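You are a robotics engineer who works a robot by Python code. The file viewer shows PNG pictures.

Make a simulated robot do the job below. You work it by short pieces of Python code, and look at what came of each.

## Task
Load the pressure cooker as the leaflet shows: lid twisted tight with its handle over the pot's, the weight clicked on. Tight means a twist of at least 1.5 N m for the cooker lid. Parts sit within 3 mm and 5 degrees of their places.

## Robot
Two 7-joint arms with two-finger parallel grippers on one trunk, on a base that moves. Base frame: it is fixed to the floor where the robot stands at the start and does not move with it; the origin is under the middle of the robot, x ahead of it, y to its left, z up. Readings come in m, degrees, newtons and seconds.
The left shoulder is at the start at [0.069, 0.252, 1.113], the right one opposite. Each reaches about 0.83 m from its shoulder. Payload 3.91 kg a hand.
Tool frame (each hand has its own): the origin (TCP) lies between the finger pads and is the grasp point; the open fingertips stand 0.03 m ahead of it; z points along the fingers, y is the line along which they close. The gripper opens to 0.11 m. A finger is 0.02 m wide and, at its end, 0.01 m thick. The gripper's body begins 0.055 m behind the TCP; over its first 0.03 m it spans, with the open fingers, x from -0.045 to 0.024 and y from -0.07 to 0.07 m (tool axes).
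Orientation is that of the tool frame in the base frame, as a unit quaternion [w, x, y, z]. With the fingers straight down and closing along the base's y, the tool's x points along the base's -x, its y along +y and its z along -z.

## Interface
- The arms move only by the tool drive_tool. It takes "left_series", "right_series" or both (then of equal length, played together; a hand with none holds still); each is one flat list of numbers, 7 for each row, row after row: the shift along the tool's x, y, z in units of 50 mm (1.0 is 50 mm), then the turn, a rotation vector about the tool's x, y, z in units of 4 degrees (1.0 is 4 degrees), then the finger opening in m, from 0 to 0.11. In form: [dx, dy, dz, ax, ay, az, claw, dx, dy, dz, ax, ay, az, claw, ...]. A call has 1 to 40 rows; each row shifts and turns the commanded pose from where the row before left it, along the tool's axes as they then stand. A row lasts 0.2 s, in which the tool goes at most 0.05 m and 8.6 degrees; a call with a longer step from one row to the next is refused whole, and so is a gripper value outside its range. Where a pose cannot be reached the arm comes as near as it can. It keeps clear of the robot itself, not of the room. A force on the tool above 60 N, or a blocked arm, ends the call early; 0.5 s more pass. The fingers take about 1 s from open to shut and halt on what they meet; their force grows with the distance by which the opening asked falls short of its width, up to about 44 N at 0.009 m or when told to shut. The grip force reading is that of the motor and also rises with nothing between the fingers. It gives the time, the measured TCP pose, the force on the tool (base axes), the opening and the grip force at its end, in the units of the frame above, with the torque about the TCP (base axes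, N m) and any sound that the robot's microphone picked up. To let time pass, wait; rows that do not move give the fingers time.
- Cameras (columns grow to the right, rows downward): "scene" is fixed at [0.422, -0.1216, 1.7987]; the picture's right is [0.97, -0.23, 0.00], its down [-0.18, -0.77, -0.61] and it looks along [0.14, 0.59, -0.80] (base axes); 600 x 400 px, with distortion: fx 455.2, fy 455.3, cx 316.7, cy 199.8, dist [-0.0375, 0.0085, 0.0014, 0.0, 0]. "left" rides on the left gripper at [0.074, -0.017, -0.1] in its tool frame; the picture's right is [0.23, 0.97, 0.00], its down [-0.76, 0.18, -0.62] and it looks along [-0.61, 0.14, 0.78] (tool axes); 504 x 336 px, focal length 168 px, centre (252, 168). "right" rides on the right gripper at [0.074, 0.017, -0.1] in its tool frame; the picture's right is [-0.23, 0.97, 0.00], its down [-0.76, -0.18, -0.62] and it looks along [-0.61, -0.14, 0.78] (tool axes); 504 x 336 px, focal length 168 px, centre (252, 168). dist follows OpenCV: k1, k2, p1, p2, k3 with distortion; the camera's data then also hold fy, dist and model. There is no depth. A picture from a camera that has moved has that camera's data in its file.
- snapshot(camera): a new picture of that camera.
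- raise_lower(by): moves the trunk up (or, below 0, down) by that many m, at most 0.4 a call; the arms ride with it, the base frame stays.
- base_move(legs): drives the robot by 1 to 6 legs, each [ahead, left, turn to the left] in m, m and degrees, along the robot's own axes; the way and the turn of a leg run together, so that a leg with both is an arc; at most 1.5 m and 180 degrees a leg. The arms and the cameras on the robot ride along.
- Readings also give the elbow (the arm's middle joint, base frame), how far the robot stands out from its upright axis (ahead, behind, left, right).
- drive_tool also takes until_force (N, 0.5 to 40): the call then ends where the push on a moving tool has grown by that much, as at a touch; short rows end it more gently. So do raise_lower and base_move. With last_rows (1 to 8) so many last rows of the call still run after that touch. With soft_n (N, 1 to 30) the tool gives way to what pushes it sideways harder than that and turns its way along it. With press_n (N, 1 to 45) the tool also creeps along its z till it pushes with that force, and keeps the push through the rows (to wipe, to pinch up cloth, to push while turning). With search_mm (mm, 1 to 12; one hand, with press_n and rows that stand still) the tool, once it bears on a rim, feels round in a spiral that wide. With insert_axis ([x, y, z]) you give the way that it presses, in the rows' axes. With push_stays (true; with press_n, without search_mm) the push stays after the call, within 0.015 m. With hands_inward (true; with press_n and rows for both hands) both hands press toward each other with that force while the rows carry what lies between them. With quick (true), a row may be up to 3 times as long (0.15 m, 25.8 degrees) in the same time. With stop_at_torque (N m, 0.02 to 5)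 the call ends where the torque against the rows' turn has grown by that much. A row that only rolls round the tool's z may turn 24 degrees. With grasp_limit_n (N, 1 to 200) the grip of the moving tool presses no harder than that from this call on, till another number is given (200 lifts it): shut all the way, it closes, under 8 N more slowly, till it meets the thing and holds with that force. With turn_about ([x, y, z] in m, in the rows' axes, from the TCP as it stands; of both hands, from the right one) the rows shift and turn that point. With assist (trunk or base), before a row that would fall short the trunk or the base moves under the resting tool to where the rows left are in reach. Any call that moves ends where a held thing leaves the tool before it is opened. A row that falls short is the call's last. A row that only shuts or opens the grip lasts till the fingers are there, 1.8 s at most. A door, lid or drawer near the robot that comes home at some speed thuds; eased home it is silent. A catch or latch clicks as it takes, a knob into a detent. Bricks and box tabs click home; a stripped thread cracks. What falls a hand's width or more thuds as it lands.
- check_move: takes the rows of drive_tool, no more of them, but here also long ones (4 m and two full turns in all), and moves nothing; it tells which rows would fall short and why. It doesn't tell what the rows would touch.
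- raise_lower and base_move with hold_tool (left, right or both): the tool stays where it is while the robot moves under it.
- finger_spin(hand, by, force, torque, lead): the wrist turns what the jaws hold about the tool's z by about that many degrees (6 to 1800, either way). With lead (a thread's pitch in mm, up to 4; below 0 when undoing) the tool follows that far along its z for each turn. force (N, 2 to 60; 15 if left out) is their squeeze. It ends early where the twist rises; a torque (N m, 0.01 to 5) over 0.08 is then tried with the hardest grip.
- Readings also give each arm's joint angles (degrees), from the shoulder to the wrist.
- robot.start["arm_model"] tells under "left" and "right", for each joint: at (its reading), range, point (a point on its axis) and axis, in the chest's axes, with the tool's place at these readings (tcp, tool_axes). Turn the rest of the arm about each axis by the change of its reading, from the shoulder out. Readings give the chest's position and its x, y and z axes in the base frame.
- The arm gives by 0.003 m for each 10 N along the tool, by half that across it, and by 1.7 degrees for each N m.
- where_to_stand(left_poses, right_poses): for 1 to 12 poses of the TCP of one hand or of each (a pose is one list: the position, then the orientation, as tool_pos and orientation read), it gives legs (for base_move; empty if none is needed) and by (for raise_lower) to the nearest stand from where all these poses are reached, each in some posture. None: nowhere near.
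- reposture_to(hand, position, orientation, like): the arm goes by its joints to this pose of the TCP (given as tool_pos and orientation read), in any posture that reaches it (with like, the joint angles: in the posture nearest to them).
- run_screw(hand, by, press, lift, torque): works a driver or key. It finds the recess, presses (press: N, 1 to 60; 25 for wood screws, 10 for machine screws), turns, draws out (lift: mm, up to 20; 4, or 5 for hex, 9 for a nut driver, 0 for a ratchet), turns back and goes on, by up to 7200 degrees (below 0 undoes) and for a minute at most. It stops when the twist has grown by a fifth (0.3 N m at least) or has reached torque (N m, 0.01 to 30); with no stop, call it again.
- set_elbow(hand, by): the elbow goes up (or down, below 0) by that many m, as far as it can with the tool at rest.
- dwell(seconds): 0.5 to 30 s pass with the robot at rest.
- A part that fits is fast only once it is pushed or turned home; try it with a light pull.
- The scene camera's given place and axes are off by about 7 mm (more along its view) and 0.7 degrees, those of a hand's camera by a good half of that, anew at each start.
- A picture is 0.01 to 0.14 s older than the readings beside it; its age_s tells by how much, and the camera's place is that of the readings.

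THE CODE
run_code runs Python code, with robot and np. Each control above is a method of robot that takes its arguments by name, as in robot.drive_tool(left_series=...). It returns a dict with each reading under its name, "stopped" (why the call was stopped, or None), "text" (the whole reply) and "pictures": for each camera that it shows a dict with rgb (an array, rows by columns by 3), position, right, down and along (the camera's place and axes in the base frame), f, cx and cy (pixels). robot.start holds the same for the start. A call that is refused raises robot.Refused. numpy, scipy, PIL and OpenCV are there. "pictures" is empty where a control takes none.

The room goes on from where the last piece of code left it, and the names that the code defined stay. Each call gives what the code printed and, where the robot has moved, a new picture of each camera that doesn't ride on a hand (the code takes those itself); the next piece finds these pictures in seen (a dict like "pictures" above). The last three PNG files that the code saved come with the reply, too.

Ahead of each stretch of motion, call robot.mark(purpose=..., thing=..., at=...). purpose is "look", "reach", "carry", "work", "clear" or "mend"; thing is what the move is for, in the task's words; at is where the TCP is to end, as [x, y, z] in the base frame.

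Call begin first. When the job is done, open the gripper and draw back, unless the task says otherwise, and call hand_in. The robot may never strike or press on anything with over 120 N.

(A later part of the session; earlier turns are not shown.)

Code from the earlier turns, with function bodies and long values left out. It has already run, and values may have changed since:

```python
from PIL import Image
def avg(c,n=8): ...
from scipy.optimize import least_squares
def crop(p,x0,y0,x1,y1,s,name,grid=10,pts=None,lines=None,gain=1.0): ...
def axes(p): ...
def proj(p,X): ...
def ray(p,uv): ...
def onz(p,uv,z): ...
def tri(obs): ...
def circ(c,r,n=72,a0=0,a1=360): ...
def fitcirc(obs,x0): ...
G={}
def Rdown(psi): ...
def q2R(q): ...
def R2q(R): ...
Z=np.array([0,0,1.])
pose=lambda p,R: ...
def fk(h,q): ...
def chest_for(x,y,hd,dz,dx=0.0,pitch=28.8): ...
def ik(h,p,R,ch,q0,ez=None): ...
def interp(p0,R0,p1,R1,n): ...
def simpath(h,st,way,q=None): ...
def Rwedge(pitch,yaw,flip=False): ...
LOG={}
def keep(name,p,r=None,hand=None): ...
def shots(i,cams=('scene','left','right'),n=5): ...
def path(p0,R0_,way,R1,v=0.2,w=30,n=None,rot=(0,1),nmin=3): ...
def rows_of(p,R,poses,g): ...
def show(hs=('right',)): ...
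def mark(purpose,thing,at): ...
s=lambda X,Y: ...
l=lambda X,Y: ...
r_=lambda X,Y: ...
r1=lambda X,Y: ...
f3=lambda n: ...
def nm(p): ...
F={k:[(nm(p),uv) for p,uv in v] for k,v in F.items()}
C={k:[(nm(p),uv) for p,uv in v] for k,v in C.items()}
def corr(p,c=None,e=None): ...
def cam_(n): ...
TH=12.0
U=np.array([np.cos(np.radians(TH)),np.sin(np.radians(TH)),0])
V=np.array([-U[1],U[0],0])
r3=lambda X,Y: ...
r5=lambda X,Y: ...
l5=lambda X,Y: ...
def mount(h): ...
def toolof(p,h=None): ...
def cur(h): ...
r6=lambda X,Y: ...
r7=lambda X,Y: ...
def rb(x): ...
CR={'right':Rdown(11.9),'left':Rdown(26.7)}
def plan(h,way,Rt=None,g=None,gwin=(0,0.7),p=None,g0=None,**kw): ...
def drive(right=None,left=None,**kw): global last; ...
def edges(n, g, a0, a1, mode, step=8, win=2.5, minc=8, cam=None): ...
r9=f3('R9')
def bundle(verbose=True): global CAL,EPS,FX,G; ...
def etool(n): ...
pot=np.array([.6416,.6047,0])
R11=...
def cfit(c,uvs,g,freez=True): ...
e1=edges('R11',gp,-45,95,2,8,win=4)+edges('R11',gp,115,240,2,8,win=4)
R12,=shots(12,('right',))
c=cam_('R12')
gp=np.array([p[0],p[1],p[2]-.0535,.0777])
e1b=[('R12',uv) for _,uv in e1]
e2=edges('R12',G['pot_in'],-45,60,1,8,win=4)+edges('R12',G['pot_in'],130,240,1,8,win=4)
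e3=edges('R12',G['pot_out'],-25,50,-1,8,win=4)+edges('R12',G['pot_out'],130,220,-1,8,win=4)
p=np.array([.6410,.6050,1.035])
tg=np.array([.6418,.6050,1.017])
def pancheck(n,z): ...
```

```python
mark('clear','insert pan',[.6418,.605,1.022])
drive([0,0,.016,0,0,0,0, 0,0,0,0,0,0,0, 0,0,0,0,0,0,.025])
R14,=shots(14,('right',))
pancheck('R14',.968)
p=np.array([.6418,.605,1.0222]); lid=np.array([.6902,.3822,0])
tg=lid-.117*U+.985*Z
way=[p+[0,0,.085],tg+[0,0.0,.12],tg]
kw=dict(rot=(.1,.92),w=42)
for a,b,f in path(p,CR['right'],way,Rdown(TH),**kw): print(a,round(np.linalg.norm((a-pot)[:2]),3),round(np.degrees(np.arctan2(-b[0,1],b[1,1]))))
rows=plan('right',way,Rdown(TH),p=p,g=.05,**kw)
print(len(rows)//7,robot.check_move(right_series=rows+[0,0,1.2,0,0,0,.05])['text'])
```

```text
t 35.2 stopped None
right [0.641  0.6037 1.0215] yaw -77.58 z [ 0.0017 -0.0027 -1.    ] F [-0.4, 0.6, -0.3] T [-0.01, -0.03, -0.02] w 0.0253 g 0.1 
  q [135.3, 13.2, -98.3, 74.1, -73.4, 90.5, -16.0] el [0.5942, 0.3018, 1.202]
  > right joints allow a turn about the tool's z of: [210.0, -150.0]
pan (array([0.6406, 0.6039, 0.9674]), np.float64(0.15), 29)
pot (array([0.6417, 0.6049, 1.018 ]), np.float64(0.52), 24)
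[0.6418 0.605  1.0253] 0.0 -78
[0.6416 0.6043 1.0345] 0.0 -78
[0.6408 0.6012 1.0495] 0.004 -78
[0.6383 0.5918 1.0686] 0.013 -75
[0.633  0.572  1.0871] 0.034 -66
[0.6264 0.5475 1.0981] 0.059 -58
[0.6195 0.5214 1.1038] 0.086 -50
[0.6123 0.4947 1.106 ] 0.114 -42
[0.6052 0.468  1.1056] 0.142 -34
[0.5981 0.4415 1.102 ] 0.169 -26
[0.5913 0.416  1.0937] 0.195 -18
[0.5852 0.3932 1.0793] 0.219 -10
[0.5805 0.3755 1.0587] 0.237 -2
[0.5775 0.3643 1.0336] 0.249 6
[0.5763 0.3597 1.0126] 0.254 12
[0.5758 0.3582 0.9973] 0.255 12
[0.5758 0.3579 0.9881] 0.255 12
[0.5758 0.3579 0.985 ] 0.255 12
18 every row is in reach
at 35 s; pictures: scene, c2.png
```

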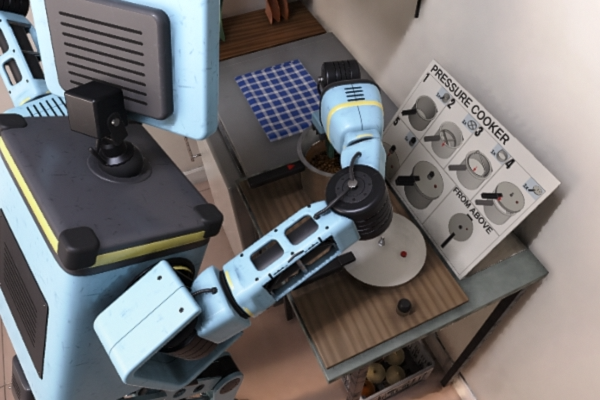

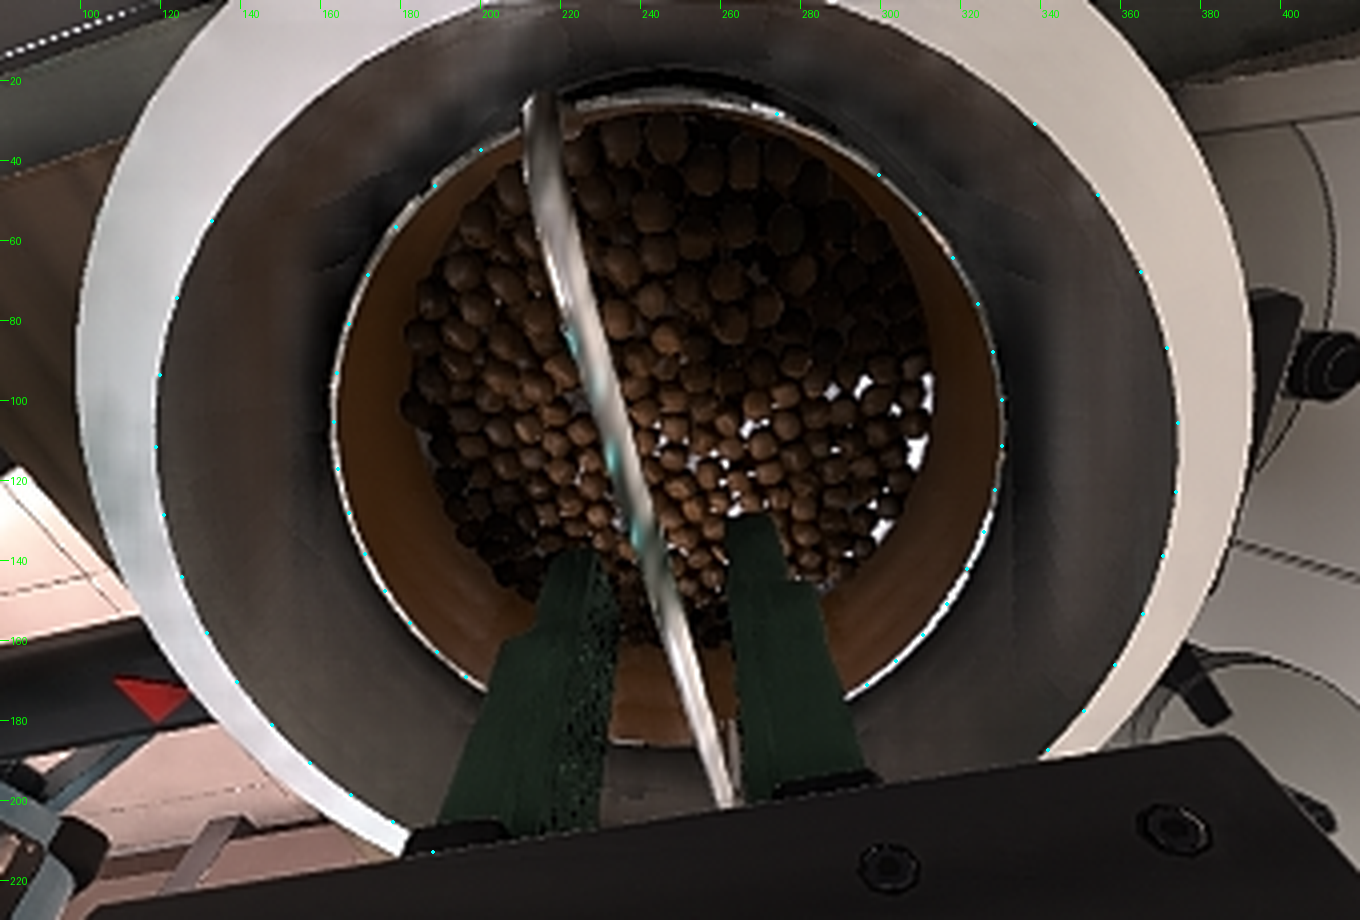

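```python
def level(n,yaw=None):
    # camera with the tool taken as exactly vertical
    p=LOG[n]; tp,R=toolof(p); t,A=mount(p['hand']); y=np.degrees(np.arctan2(-R[0,1],R[1,1])); R=Rdown(y)
    q=dict(p); q['position']=tp+R@t; q['right'],q['down'],q['along']=(R@A).T; return corr(q)
for n in ['R13','R14']:
  for c in (cam_(n),level(n)):
    gp=np.array([.641,.6045,.968,.0777])
    e1=edges(n,gp,-30,85,2,4,win=4,cam=c)+edges(n,gp,115,235,2,4,win=4,cam=c); e2=edges(n,G['pot_in'],-35,70,1,4,win=5,cam=c)+edges(n,G['pot_in'],115,222,1,4,win=5,cam=c)
    a=cfit(c,e1,gp); b=cfit(c,e2,G['pot_in']); print(n,a,b,(a[0]-b[0])*1000)
for n in ['R7','R8']:
  for c in (cam_(n),level(n)):
    tp=toolof(LOG[n])[0]
    gt=np.r_[tp-.017*U-.02*Z,.0759]; gf=np.r_[tp-.018*U-.0335*Z,.0848]
    for it in range(2):
        e1=edges(n,gt,40,150,-1,4,win=3,minc=4,cam=c)+edges(n,gt,215,330,-1,4,win=3,minc=4,cam=c); e2=edges(n,gf,105,150,1,3,win=3,minc=3,cam=c)+edges(n,gf,215,265,1,3,win=3,minc=3,cam=c)
        a=cfit(c,e1,gt); b=cfit(c,e2,gf); gt[:3]=a[0]; gf[:3]=b[0]
    print(n,a,b,(a[0]-b[0])*1000)
crop(LOG[n],100,0,380,210,5,'c1.png',grid=20,gain=1.4,pts=[uv for _,uv in e1+e2])
c=cam_('R9'); t0=np.array([.6415,.6047,.9128])
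crop(c,330,0,450,70,10,'c2.png',pts=np.r_[proj(c,circ(t0,.0759,150)),proj(c,circ(t0,.072,150)),proj(c,circ(G['pot_in'][:3],.0848,150)),proj(c,np.array([t0+sg*.002*U-a*V for sg in(-1,1) for a in np.linspace(0,.072,20)]))])
```

```text
R13 (array([0.6417, 0.6056, 0.9681]), np.float64(0.37), 59) (array([0.6418, 0.606 , 1.0185]), np.float64(0.07), 51) [ -0.0919  -0.431  -50.3776]
R13 (array([0.6417, 0.6056, 0.9681]), np.float64(0.37), 59) (array([0.6418, 0.606 , 1.0185]), np.float64(0.08), 51) [ -0.0937  -0.4255 -50.3933]
R14 (array([0.6406, 0.6039, 0.9674]), np.float64(0.18), 57) (array([0.6416, 0.6051, 1.0179]), np.float64(0.11), 51) [ -1.0589  -1.1297 -50.4659]
R14 (array([0.6404, 0.6041, 0.9674]), np.float64(0.17), 57) (array([0.6415, 0.6052, 1.0178]), np.float64(0.12), 51) [ -1.1113  -1.0542 -50.4587]
R7 (array([0.6437, 0.6053, 0.9126]), np.float64(0.92), 52) (array([0.6426, 0.6049, 0.9005]), np.float64(0.08), 30) [ 1.168   0.4456 12.0575]
R7 (array([0.6436, 0.6052, 0.9126]), np.float64(0.89), 52) (array([0.6425, 0.6047, 0.9007]), np.float64(0.09), 30) [ 1.1391  0.4535 11.9519]
R8 (array([0.6418, 0.6061, 0.9125]), np.float64(1.12), 55) (array([0.6406, 0.6057, 0.9004]), np.float64(0.09), 31) [ 1.2131  0.3904 12.0801]
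R8 (array([0.6417, 0.606 , 0.9125]), np.float64(1.08), 54) (array([0.6404, 0.6056, 0.9004]), np.float64(0.09), 31) [ 1.2787  0.4084 12.0982]
at 35 s; pictures: c1.png, c2.png
```

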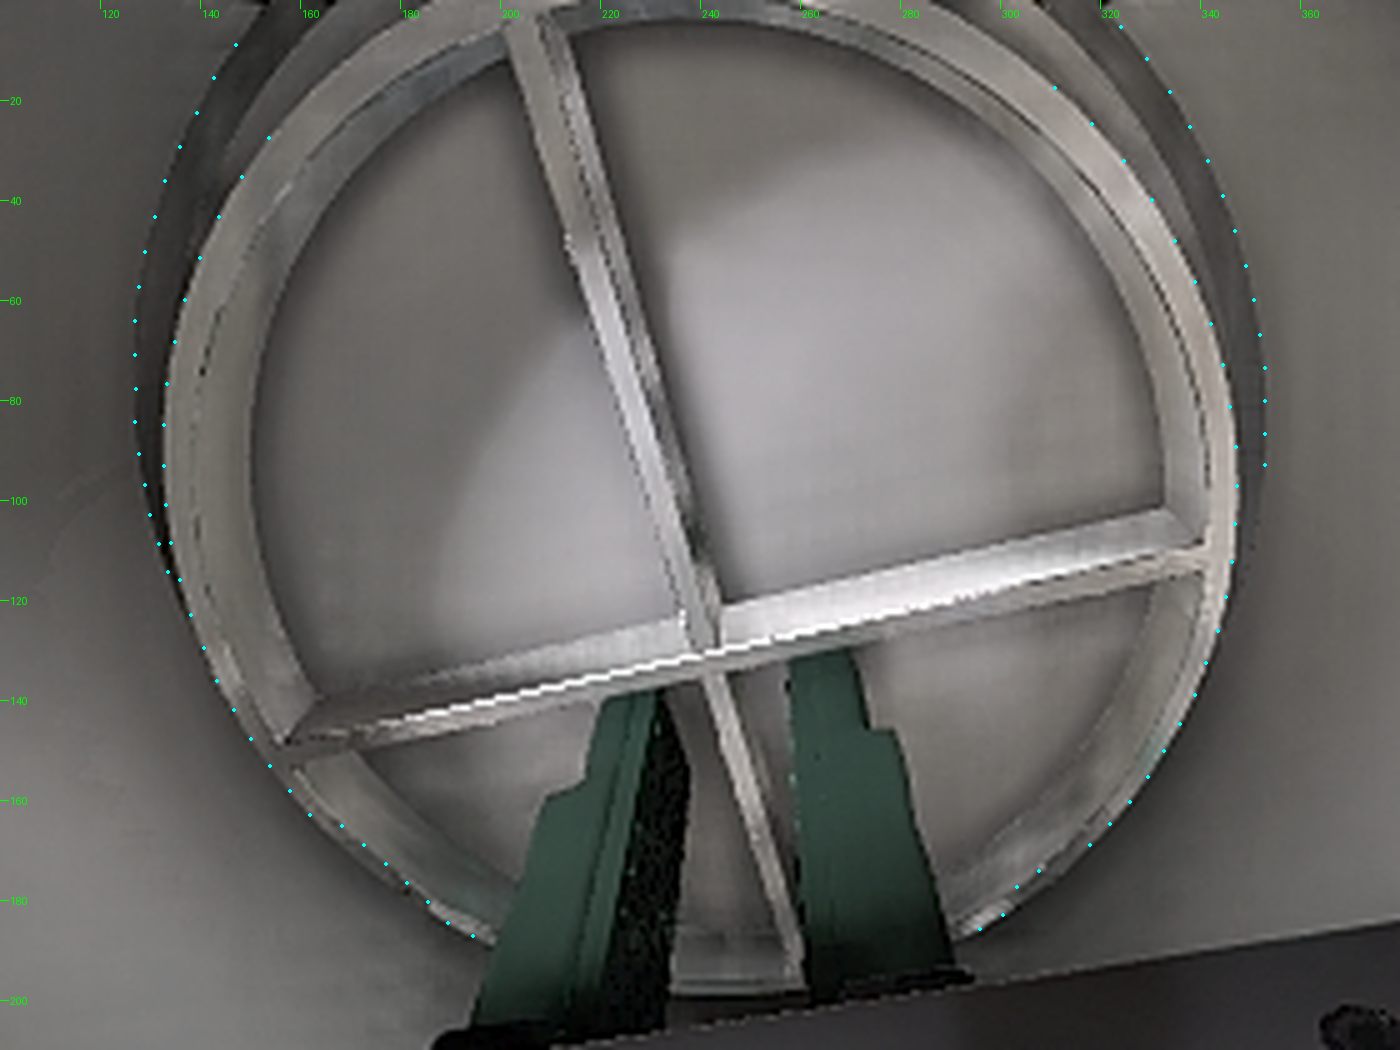

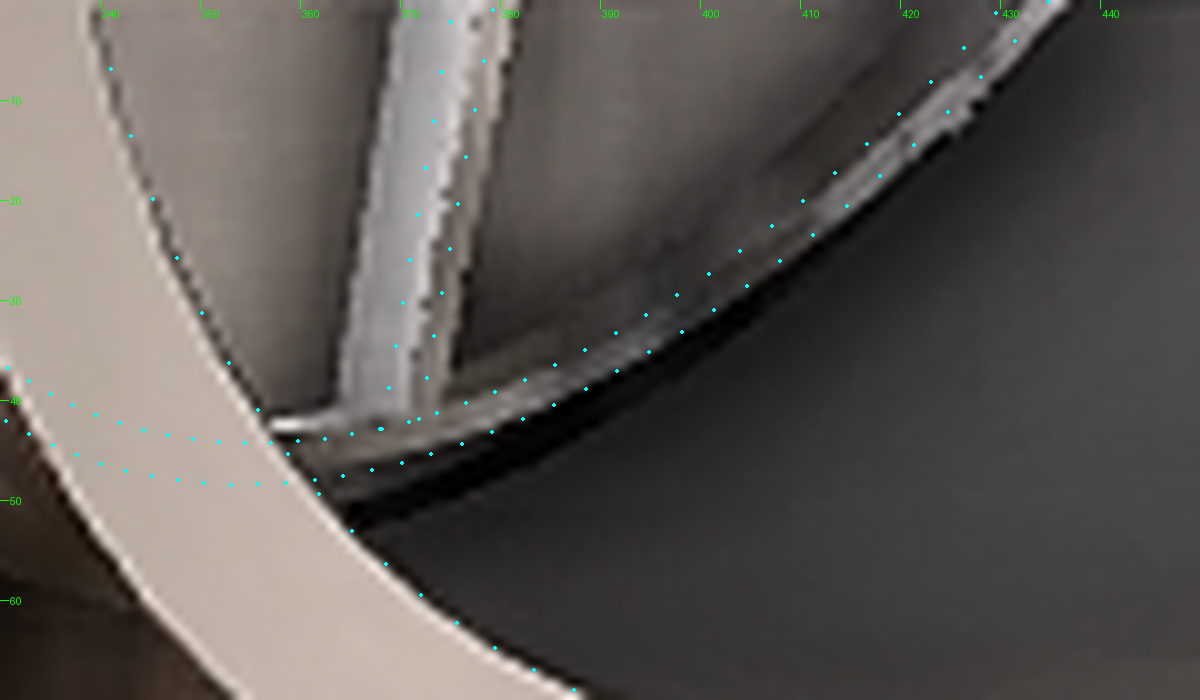

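```python
c=cam_('R9'); q9=lambda X,Y:np.array([330+X/10,Y/10])
t0=np.array([.6415,.6047,.9126])
for nme,zz,pts in [('spoke',.9126,[(495,30),(462,200),(432,380)]),('ring mid',.9126,[(330,445),(500,398),(580,368),(860,175),(940,103),(1030,20)]),('wall',.9005,[(355,530),(500,475),(620,400),(750,305),(850,222)])]:
    for q in pts:
        X=onz(c,q9(*q),zz)-t0; print(nme,round(X@U*1000,1),round(X@V*1000,1),round(np.linalg.norm(X[:2])*1000,1))
```

```text
spoke 2.7 -39.5 39.6
spoke 2.5 -52.8 52.9
spoke 2.8 -68.6 68.6
ring mid -7.4 -72.3 72.7
ring mid 10.7 -72.0 72.8
ring mid 18.9 -71.1 73.6
ring mid 43.6 -60.1 74.2
ring mid 49.6 -55.7 74.6
ring mid 56.1 -50.8 75.7
wall 3.5 -84.1 84.2
wall 19.8 -82.1 84.5
wall 32.0 -77.4 83.8
wall 44.2 -71.2 83.8
wall 52.9 -65.7 84.3
at 35 s; pictures: none, as the robot has not moved
```

```python
c=cam_('R9')
e2=edges('R9',G['pot_in'],195,360,1,4); e3=edges('R9',G['pot_out'],195,310,-1,4)
print(cfit(c,e2,G['pot_in']),cfit(c,e3,G['pot_out']))
e1=edges('R9',G['pan'],-30,165,2,6); print(cfit(c,e1,G['pan']))
# cleaner edge sets
C['pan']=[o for o in C['pan'] if o[0]!='R9']+e1[::2]
C['pot_in']=[o for o in C['pot_in'] if o[0]!='R9']+e2[::2]; C['pot_out']=[o for o in C['pot_out'] if o[0]!='R9']+e3[::2]
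for n in ['R12','R14']:
    C['pot_in']+=edges(n,G['pot_in'],-35,70,1,12,win=5)+edges(n,G['pot_in'],115,222,1,12,win=5)
    C['pot_out']+=edges(n,G['pot_out'],-20,50,-1,12,win=5)+edges(n,G['pot_out'],135,190,-1,12,win=5)
G['pan2']=np.array([.6406,.604,.9675,.0777]); C['pan2']=edges('R14',G['pan2'],-30,85,2,12,win=4)+edges('R14',G['pan2'],115,235,2,12,win=4)
r8=lambda X,Y:('R8',np.array([100+X/5,Y/5]))
G['wall']=np.array([.6406,.6057,.9004,.0848]); C['wall']=edges('R8',G['wall'],105,150,1,6,win=3,minc=3)+edges('R8',G['wall'],215,265,1,6,win=3,minc=3)
gw=np.array([.6422,.6055,.9005,.0848]); w5=edges('R5',gw,60,185,1,10,win=2.5)+edges('R5',gw,215,320,1,10,win=2.5); print('R5 wall',cfit(cam_('R5'),w5,gw)); C['wall']+=w5
G['triv2']=np.array([.6425,.6055,.9128,.074]); C['triv2']=[r8(181,440),r8(1222,490),r8(1222,555),r8(280,755),r8(740,990),r8(1100,167),r8(335,97),r8(1095,822),r8(440,903)]+[('R9',q9(*q)) for q in [(330,445),(500,398),(580,368),(860,175),(940,103),(1030,20)]]
F['t2r']=[r8(280,755),('R9',q9(422,425))]
bundle()
print(onz(cam_('R8'),r8(708,664)[1],G['triv2'][2]))
```

```text
(array([0.6402, 0.6047, 1.0201]), np.float64(0.06), 22) (array([0.6415, 0.6049, 1.0187]), np.float64(0.1), 23)
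(array([0.5174, 0.4717, 0.9489]), np.float64(0.42), 30)
R5 wall (array([0.6423, 0.6053, 0.9001]), np.float64(0.13), 20)
rms 0.8190550309896271 tip [0.0097 0.0286]
scene [ 1.1819  1.0441 10.2129] [ 0.2279 -0.1265 -0.2465]
left [2.1239 0.073  2.503 ] [-0.3739  0.1403  0.0637]
right [ 2.991  -0.1308  4.5277] [-0.164   0.2198  0.1285]
L0 [-0.13  0.27 -0.07] [-0.08 -0.    0.23]
L1 [ 0.1   0.46 -0.27] [-0.17 -0.   -0.15]
L5 [-0.1  -0.41  0.16] [0.14 0.01 0.03]
R0 [-0.06 -0.14 -0.05] [-0.02 -0.04  0.04]
R1 [-0.41 -0.04 -0.54] [ 0.08  0.01 -0.03]
R12 [ 0.08 -0.26  1.33] [-0.03  0.   -0.  ]
R14 [-0.19  0.26 -0.73] [-0.   -0.01  0.  ]
R2 [-0.38 -0.25  0.05] [ 0.11 -0.05  0.  ]
R3 [ 0.68  0.09 -0.09] [-0.05 -0.01 -0.02]
R5 [-0.04 -0.28  0.34] [-0.01  0.12  0.07]
R8 [-0.03  1.25  0.17] [-0.05 -0.04 -0.06]
R9 [-0.37 -0.72 -0.17] [-0.05  0.   -0.03]
trivc [0.5723 0.2473 0.9087] 0.2
triv_near [0.5    0.2319 0.908 ] 0.6
triv_left [0.5572 0.3195 0.9084] 0.2
triv_far [0.6458 0.2625 0.9074] 0.2
triv_right [0.588  0.175  0.9081] 0.4
lidtri [0.6142 0.4309 0.9115] 0.1
lidred [0.7284 0.3449 0.9193] 0.2
lidh_inL [0.6182 0.3788 0.9186] 0.4
lidh_inR [0.6226 0.3574 0.9181] 0.5
boardNR [0.5078 0.1507 0.8913] 0.9
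boardNL [0.3963 0.6549 0.8927] 0.7
venttop [0.6888 0.3838 0.9406] 0.5
bailR [0.5341 0.3963 0.9483] 1.0
bailL [0.5022 0.5513 0.9453] 0.6
pottri [0.5239 0.5791 1.0051] 1.3
wtop [0.6877 0.2294 0.9251] 0.7
boardFR [0.8353 0.22   0.8904] 0.3
cloth1 [0.5044 0.8166 0.8557] 0.9
cloth2 [0.4368 1.141  0.8506] 0.4
tr5c [0.6417 0.6033 1.049 ] 0.7
tr5l [0.6268 0.6756 1.0495] 0.0
tr5r [0.6558 0.5332 1.0521] 0.3
cloth3 [0.73   0.8699 0.8562] 1.2
t2r [0.6578 0.5343 0.9136] 0.1
pot_in [0.6414 0.6049 1.0182 0.0851]
pot_out [0.6414 0.6049 1.0182 0.0952]
pan [0.517  0.4717 0.9492 0.0776]
lid [0.6902 0.3822 0.908  0.1022]
triv [0.5729 0.2472 0.908  0.074 ]
pot_floor [0.642  0.6058 0.9005 0.0825]
pan2 [0.6416 0.6258 1.0126 0.0547]
wall [0.6415 0.6055 0.9023 0.084 ]
triv2 [0.6426 0.606  0.9136 0.0735]
[0.6431 0.6055 0.9136]
at 35 s; pictures: none, as the robot has not moved
```

```python
C.pop('pan2')
p=np.array([.641,.604,1.022]); d=np.array([.0017,.0014,0]); R=CR['right']
mark('carry','insert pan',p+d)
drive([0,0,0,0,0,0,0]+rows_of(p,R,[(p+.003*Z,R,0),(p+d+.003*Z,R,0),(p+d+.001*Z,R,0),(p+d,R,0)],0.))
R15,=shots(15,('right',))
def pan_off(n):
    c=level(n); gp=np.array([.642,.6055,.968,.0777])
    e1=edges(n,gp,-30,85,2,4,win=4,cam=c)+edges(n,gp,115,235,2,4,win=4,cam=c); e2=edges(n,G['pot_in'],-35,70,1,4,win=5,cam=c)+edges(n,G['pot_in'],115,222,1,4,win=5,cam=c)
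    a=cfit(c,e1,gp); b=cfit(c,e2,np.r_[G['pot_in'][:3],.0848]); print(n,a,b,(a[0]-b[0])*1000)
pan_off('R15')
```

```text
t 37.0 stopped None
right [0.6442 0.6059 1.023 ] yaw -77.53 z [ 0.001  -0.0008 -1.    ] F [0.6, -0.1, 0.3] T [-0.04, 0.07, 0.01] w 0.005 g 44.2 
  q [135.2, 12.8, -98.2, 73.2, -73.5, 90.6, -16.4] el [0.593, 0.3024, 1.2007]
  > right joints allow a turn about the tool's z of: [210.0, -150.0]
R15 (array([0.6436, 0.6061, 0.9689]), np.float64(0.15), 59) (array([0.6427, 0.6053, 1.0194]), np.float64(0.05), 50) [  0.94     0.8203 -50.4839]
at 37 s; pictures: scene
```

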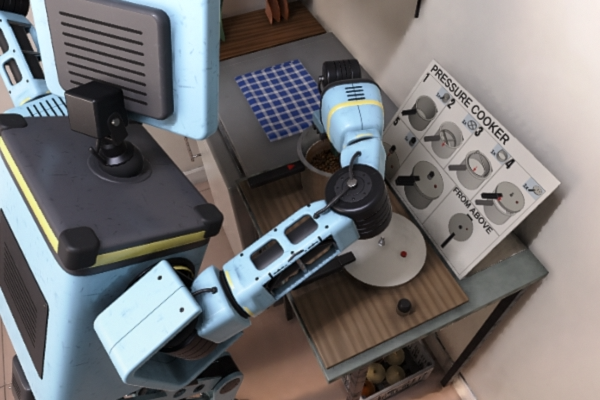

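```python
p=np.array([.6432,.6057,1.0224])
mark('clear','insert pan',p); drive([0,0,0,0,0,0,.025])
R16,=shots(16,('right',)); pan_off('R16')
tg=lid-.117*U+.98*Z
way=[p+[0,0,.085],tg+[0,0.0,.125],tg]
mark('reach','lid',tg)
drive(plan('right',way,Rdown(TH-.2),p=p,g=.048,rot=(.1,.92),w=42))
S17,L17,R17=shots(17)
crop(R17,80,0,420,230,4,'c2.png',grid=20,gain=1.3)
crop(S17,235,105,400,230,8,'c1.png',gain=1.4)
```

```text
t 37.6 stopped None
right [0.6442 0.6058 1.023 ] yaw -77.52 z [ 0.0009 -0.0006 -1.    ] F [-0.1, 0.1, -0.6] T [0.02, 0.03, 0.01] w 0.0249 g 0.1 
  q [135.2, 12.8, -98.2, 73.2, -73.5, 90.6, -16.5] el [0.593, 0.3024, 1.2007]
  > right joints allow a turn about the tool's z of: [210.0, -150.0]
R16 (array([0.6436, 0.606 , 0.9689]), np.float64(0.17), 57) (array([0.6427, 0.6052, 1.0194]), np.float64(0.07), 50) [  0.9276   0.7574 -50.5103]
t 41.5 stopped None
right [0.5763 0.3581 0.9808] yaw 12.22 z [-0.0021 -0.0023 -1.    ] F [-0.1, -0.2, -0.1] T [0.01, -0.02, -0.03] w 0.0481 g 0.1 
  q [128.3, 58.0, -89.2, 128.1, -80.6, 93.9, -95.1] el [0.5871, 0.0511, 1.1459]
  > right joints allow a turn about the tool's z of: [270.0, -70.0]
at 42 s; pictures: scene, c2.png, c1.png
```

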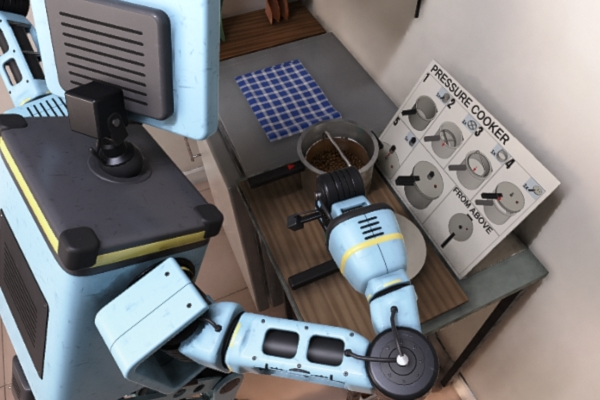

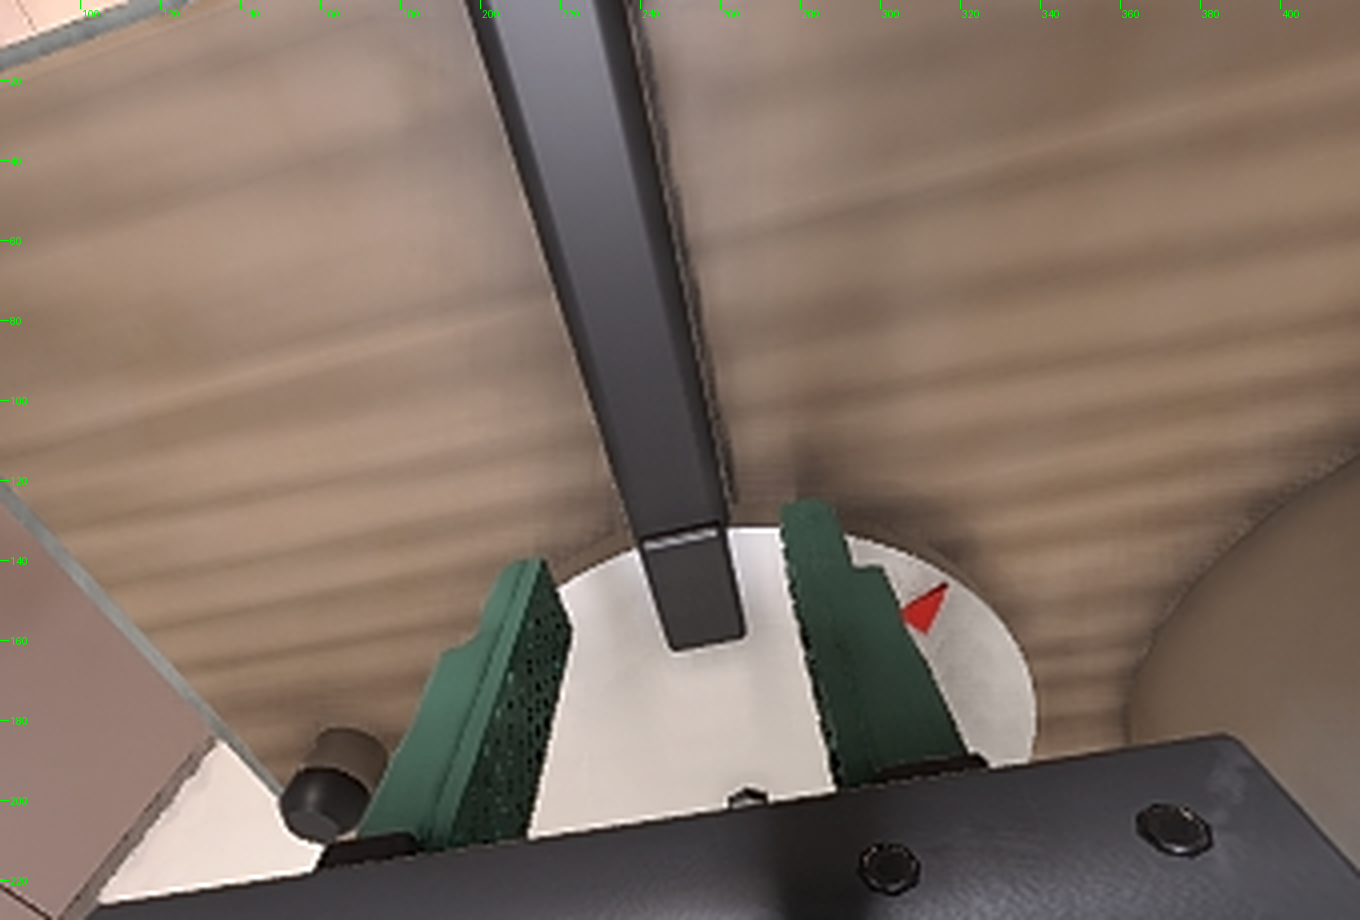

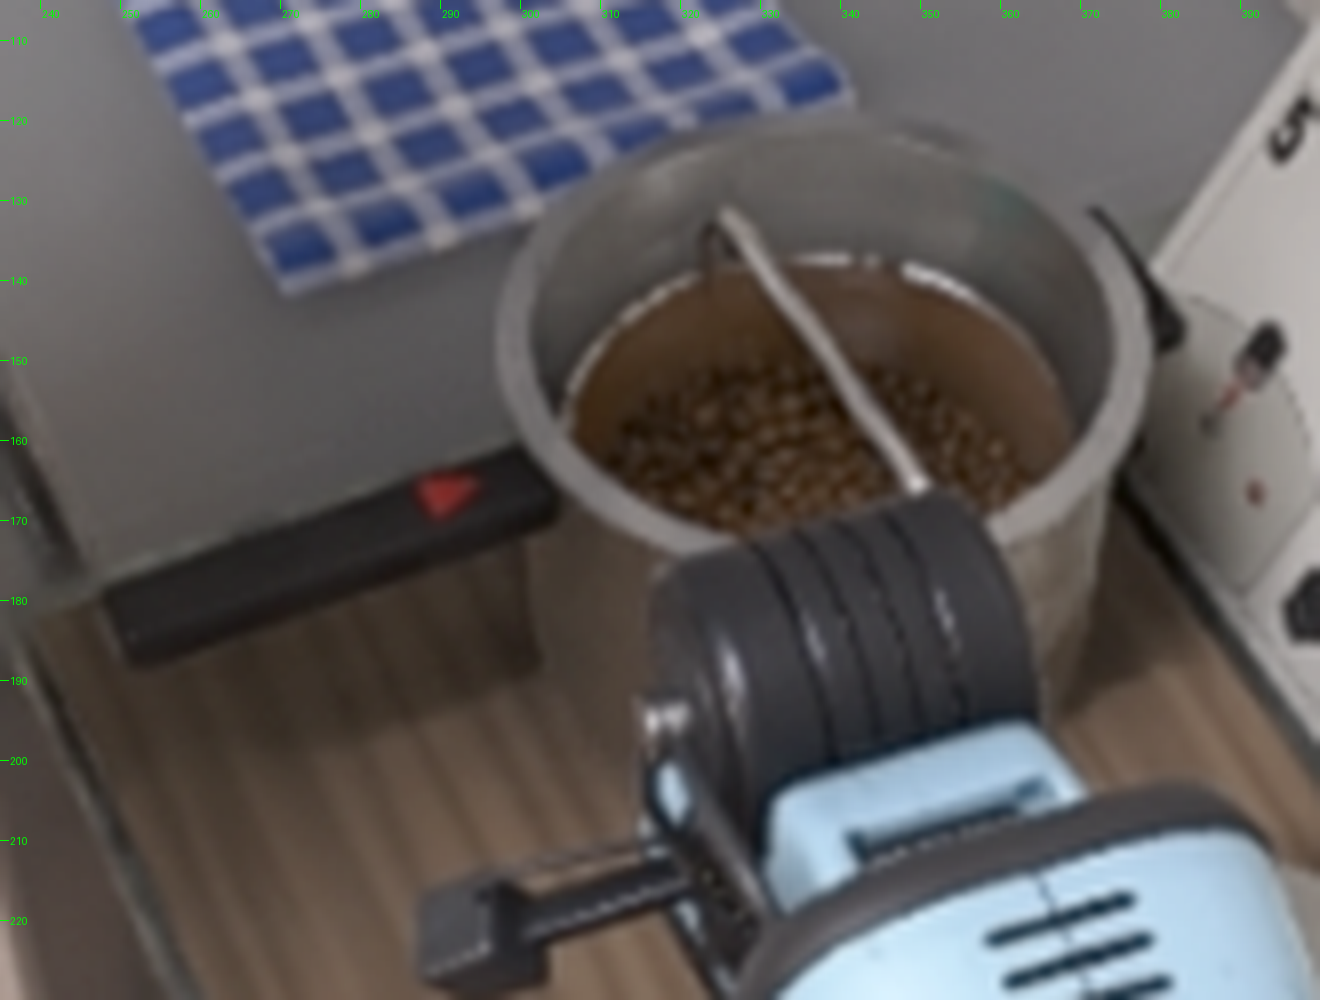

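```python
r17=lambda X,Y:('R17',np.array([80+X/4,Y/4]))
F['lidh_inL']+=[r17(746,637)]; F['lidh_inR']+=[r17(671,653)]; F['lidtri']+=[r17(923,612),('L17',np.array([77/6,60+91/6]))]; F['wtop']+=[r17(314,827)]
C['lid']+=edges('R17',G['lid'],100,160,-1,10)+edges('R17',G['lid'],178,184,-1,10)+edges('R17',G['lid'],202,214,-1,8)
bundle(False); print(G['lid'],G['pot_out'],FX['lidtri'],FX['lidh_inL'],FX['lidh_inR'],FX['wtop'],FX['venttop'],etool('R17')[0])
lid=np.r_[G['lid'][:2],0]; pot=np.array([.6415,.6050,0])
def onplane(o,nrm,d):
    n,uv=o; c=cam_(n); r=ray(c,uv)[0]; return c['position']+r*(d-c['position']@nrm)/(r@nrm)
uvz=lambda X,c:np.array([(X-c)@U,(X-c)@V,X[2]])
d=FX['lidtri']-lid; print('tri angle',np.degrees(np.arctan2(d[1],d[0])))
print('lid handle sides',[uvz(onplane(o,Z,.915),lid) for o in (r17(466,0),r17(639,540),r17(627,0),r17(724,520))])
print('lid handle bottom',[uvz(onplane(o,V,lid@V-.011),lid) for o in (r3(1428,0),r3(1305,690),('R2',np.array([160+1120/6,0])),('R2',np.array([160+1072/6,690/6])))])
print('lid handle end',uvz(onplane(s(362,1092),Z,.917),lid))
l9=lambda X,Y:('L9',np.array([X/6,Y/6]))
print('pot handle',[uvz(onplane(o,Z,1.001),pot) for o in (r1(1222,200),r1(1313,200),r1(1268,186),r1(1241,615),r1(1315,615),l9(258,260),l9(330,620),r9(300,10),r9(380,97),r9(640,3),s(108,478),s(415,364),('R11',np.array([100+40/4,492/4])),('R11',np.array([100+240/4,450/4])),('R11',np.array([100+75/4,560/4])),('R11',np.array([100+260/4,517/4])))],sep='\n')
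print('pot handle bottom',[uvz(onplane(o,V,pot@V+.011),pot) for o in (l9(395,295),l9(442,660))],[uvz(onplane(o,V,pot@V-.011),pot) for o in (s(135,531),s(440,425))])
print('pottri',uvz(FX['pottri'],pot))
```

```text
rms 0.8310864710343712 tip [0.0097 0.0286]
[0.6902 0.3821 0.9081 0.1022] [0.6414 0.6048 1.0182 0.0952] [0.6146 0.4312 0.9113] [0.6181 0.3786 0.9187] [0.6225 0.3569 0.9187] [0.6881 0.2295 0.9258] [0.6889 0.3837 0.9407] [0.5763 0.3587 0.9803]
tri angle 147.01574571584314
lid handle sides [array([-0.2129, -0.0121,  0.915 ]), array([-0.1074, -0.0109,  0.915 ]), array([-0.2067,  0.0148,  0.915 ]), array([-0.1079,  0.0124,  0.915 ])]
lid handle bottom [array([-0.1945, -0.011 ,  0.8915]), array([-0.1056, -0.011 ,  0.8937]), array([-0.2027, -0.011 ,  0.8912]), array([-0.1062, -0.011 ,  0.8951])]
lid handle end [-0.2238 -0.0006  0.917 ]
pot handle
[array([-0.2209, -0.013 ,  1.001 ]), array([-0.2216,  0.0122,  1.001 ]), array([-0.2247, -0.0002,  1.001 ]), array([-0.092 , -0.0134,  1.001 ]), array([-0.0927,  0.0122,  1.001 ]), array([-0.2163, -0.0112,  1.001 ]), array([-0.1022, -0.0115,  1.001 ]), array([-0.2227,  0.0021,  1.001 ]), array([-0.2159, -0.0143,  1.001 ]), array([-0.1514, -0.0129,  1.001 ]), array([-0.223 ,  0.0066,  1.001 ]), array([-0.0946,  0.011 ,  1.001 ]), array([-0.2091,  0.0169,  1.001 ]), array([-0.1279,  0.0147,  1.001 ]), array([-0.2166, -0.0108,  1.001 ]), array([-0.1348, -0.0104,  1.001 ])]
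pot handle bottom [array([-0.2178,  0.011 ,  0.9866]), array([-0.0928,  0.011 ,  0.9878])] [array([-0.2202, -0.011 ,  0.9874]), array([-0.0941, -0.011 ,  0.9874])]
pottri [-0.1204 -0.001   1.0052]
at 42 s; pictures: none, as the robot has not moved
```

```python
CR['right']=Rdown(12.25)
p=np.array([.5761,.3583,.9803]); tg=lid-.1175*U+.0005*V+.927*Z
mark('reach','lid',tg)
drive(plan('right',[tg],Rdown(12.0),p=p,g=.044,v=.07)+[0,0,0,0,0,0,.044]+[0,0,0,0,0,0,0.])
S18,L18,R18=shots(18); pl=tg.copy()
crop(R18,80,0,420,230,4,'c2.png',grid=20,gain=1.3)
```

```text
t 43.6 stopped None
right [0.5754 0.3584 0.9279] yaw 11.83 z [-0.0006 -0.0012 -1.    ] F [-0.8, 0.8, 0.2] T [0.03, 0.0, -0.02] w 0.0275 g 44.2 
  q [122.9, 58.5, -93.7, 129.4, -88.5, 88.5, -94.2] el [0.5854, 0.0509, 1.1251]
  > right joints allow a turn about the tool's z of: [260.0, -70.0]
at 44 s; pictures: scene, c2.png
```

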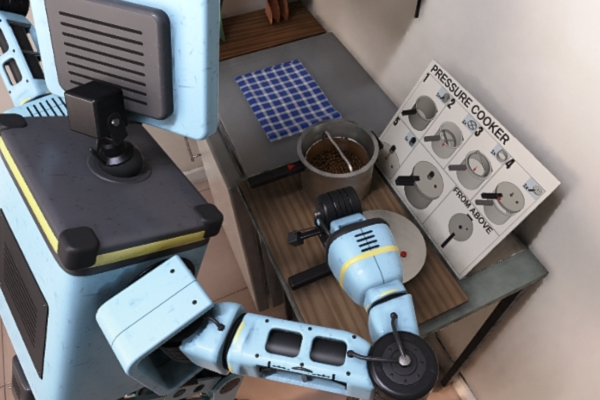

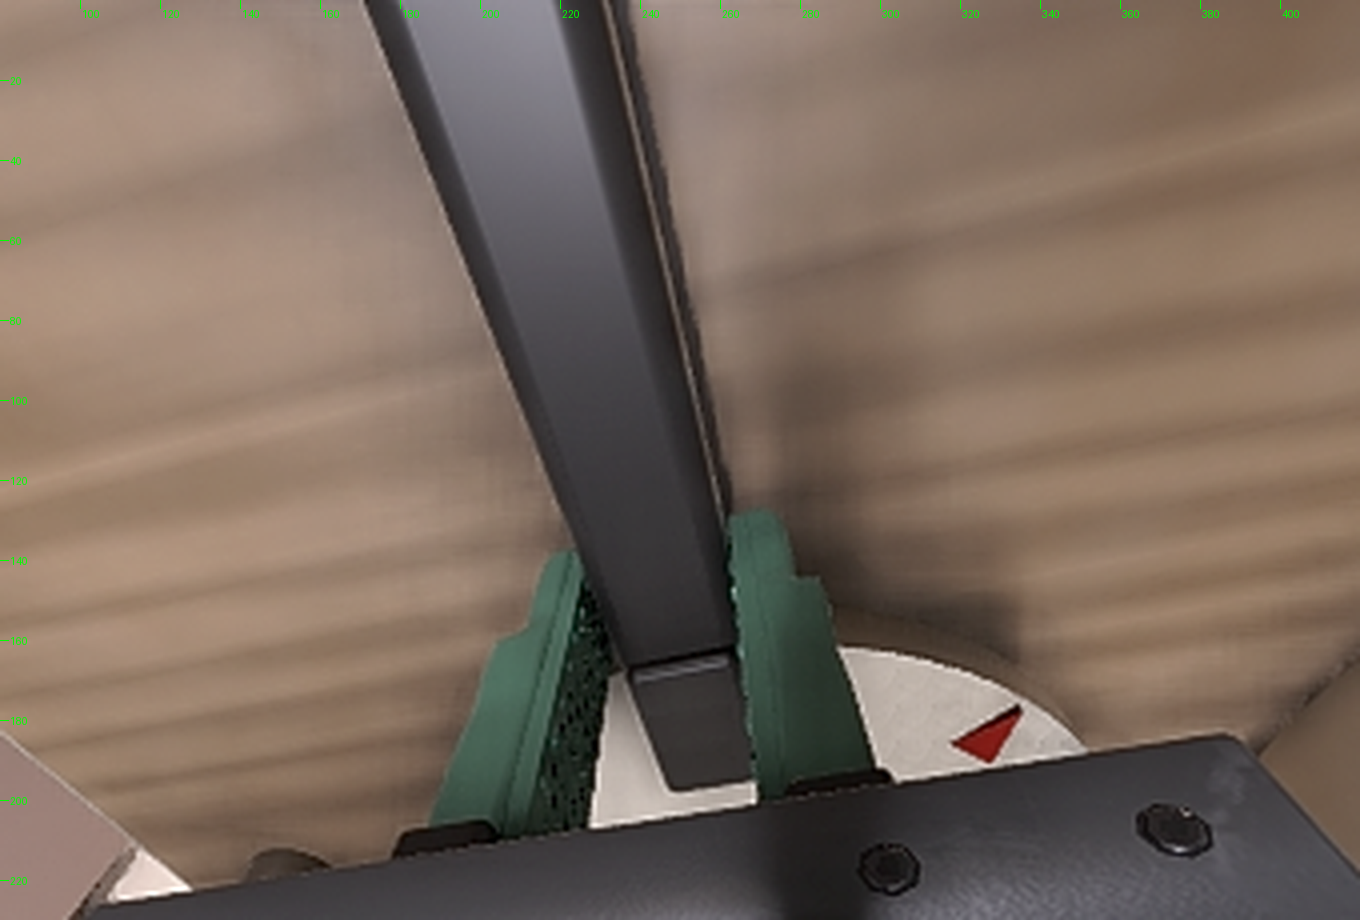

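```python
tg=pl+.04*Z; mark('carry','lid',tg)
drive(plan('right',[tg],p=pl,v=.06)); pl=tg.copy()
S19,L19,R19=shots(19)
crop(R19,80,0,420,230,4,'c2.png',grid=20,gain=1.3)
crop(L19,0,0,200,200,5,'c1.png',gain=1.4)
```

```text
t 45.0 stopped stopped in row 5 (right hand): the held thing left the tool; the commanded pose is now the measured one
right [0.5743 0.3586 0.9682] yaw 11.72 z [-0.0008  0.0002 -1.    ] F [-0.2, 0.1, -0.3] T [0.03, 0.03, 0.01] w 0.0 g 33.6 
  q [126.6, 58.2, -89.9, 128.7, -82.7, 92.7, -94.3] el [0.5844, 0.05, 1.1394]
  > right joints allow a turn about the tool's z of: [260.0, -70.0]
  > stopped in row 5 (right hand): the held thing left the tool; the commanded pose is now the measured one
at 45 s; pictures: scene, c2.png, c1.png
```

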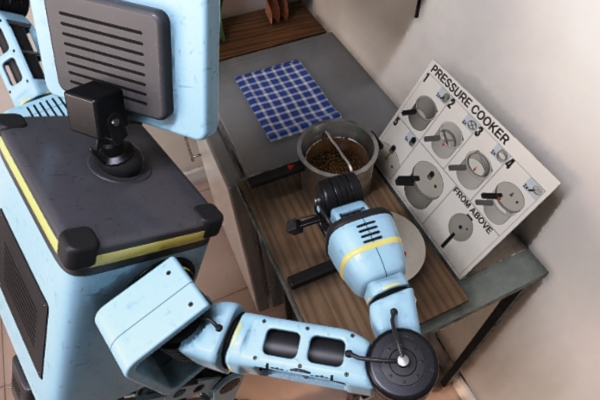

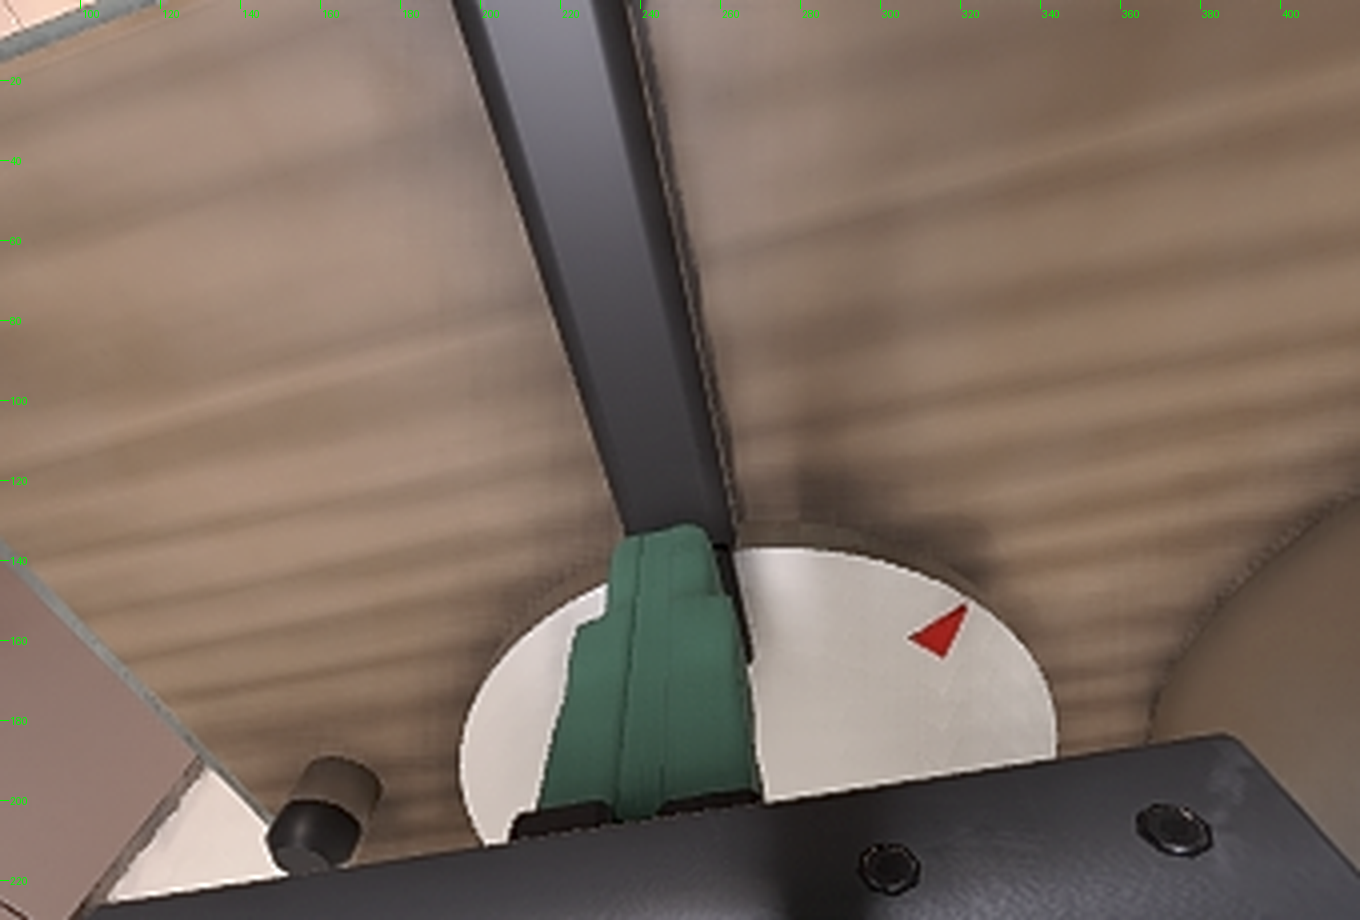

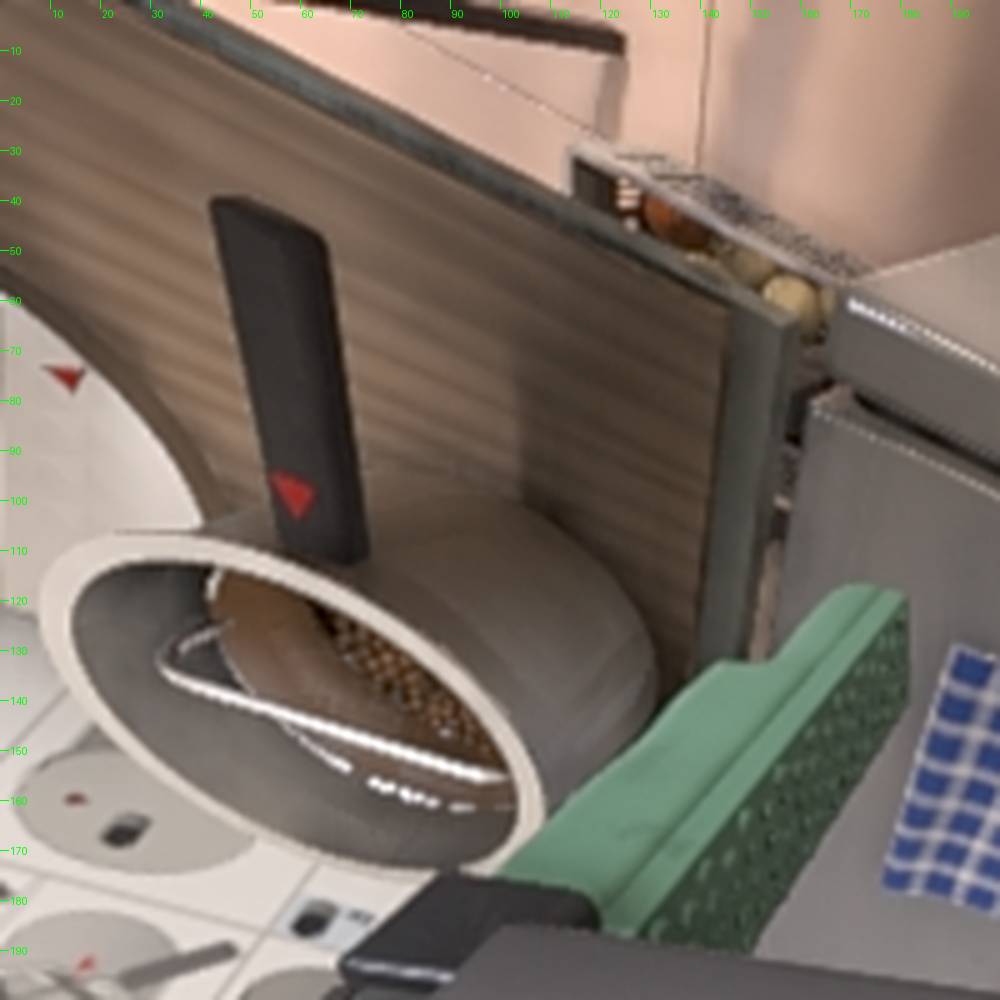

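```python
for n in ['R17','R19']:
    e=edges(n,G['lid'],100,160,-1,5,win=5)+(edges(n,G['lid'],225,280,-1,5,win=5) if n=='R19' else edges(n,G['lid'],202,214,-1,5,win=5))
    print(n,cfit(cam_(n),e,G['lid'],False))
for n in ['L17','L18','L19']:
    e=edges(n,G['lid'],100,160,-1,4,win=3); print(n,cfit(cam_(n),e,G['lid'],False))
ims=[]
for n in ['S17','S18','S19']:
    crop(LOG[n],275,225,440,310,5,'t.png',gain=1.4); ims.append(np.array(Image.open('t.png')))
Image.fromarray(np.vstack(ims)).save('c1.png')
ims=[]
for n,b in [('R9',(340,142,370,172)),('R5',(86,110,116,140)),('R10',(358,162,388,192)),('S0',(367,226,397,256))]:
    c=cam_(n); crop(c,*b,13,'t.png',pts=proj(c,np.array([lid+z*Z for z in np.arange(.91,.951,.005)]))); ims.append(np.array(Image.open('t.png')))
Image.fromarray(np.hstack(ims)).save('c2.png')
c=cam_('R18'); tp,R=toolof(R18)
crop(c,195,105,305,205,12,'c3.png',gain=1.7,pts=proj(c,np.array([tp+R@[x,y,z] for x in(.01,-.01) for y in(.0138,-.0138) for z in (.03,.025,.02,.015,.01)])))
```

```text
R17 (array([0.6901, 0.3821]), np.float64(0.12), 15)
R19 (array([0.6882, 0.3829]), np.float64(1.54), 23)
L17 (array([0.6906, 0.3823]), np.float64(0.31), 15)
L18 (array([0.6906, 0.382 ]), np.float64(0.36), 15)
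L19 (array([0.6895, 0.3826]), np.float64(0.39), 15)
at 45 s; pictures: t.png, c2.png, c3.png
```

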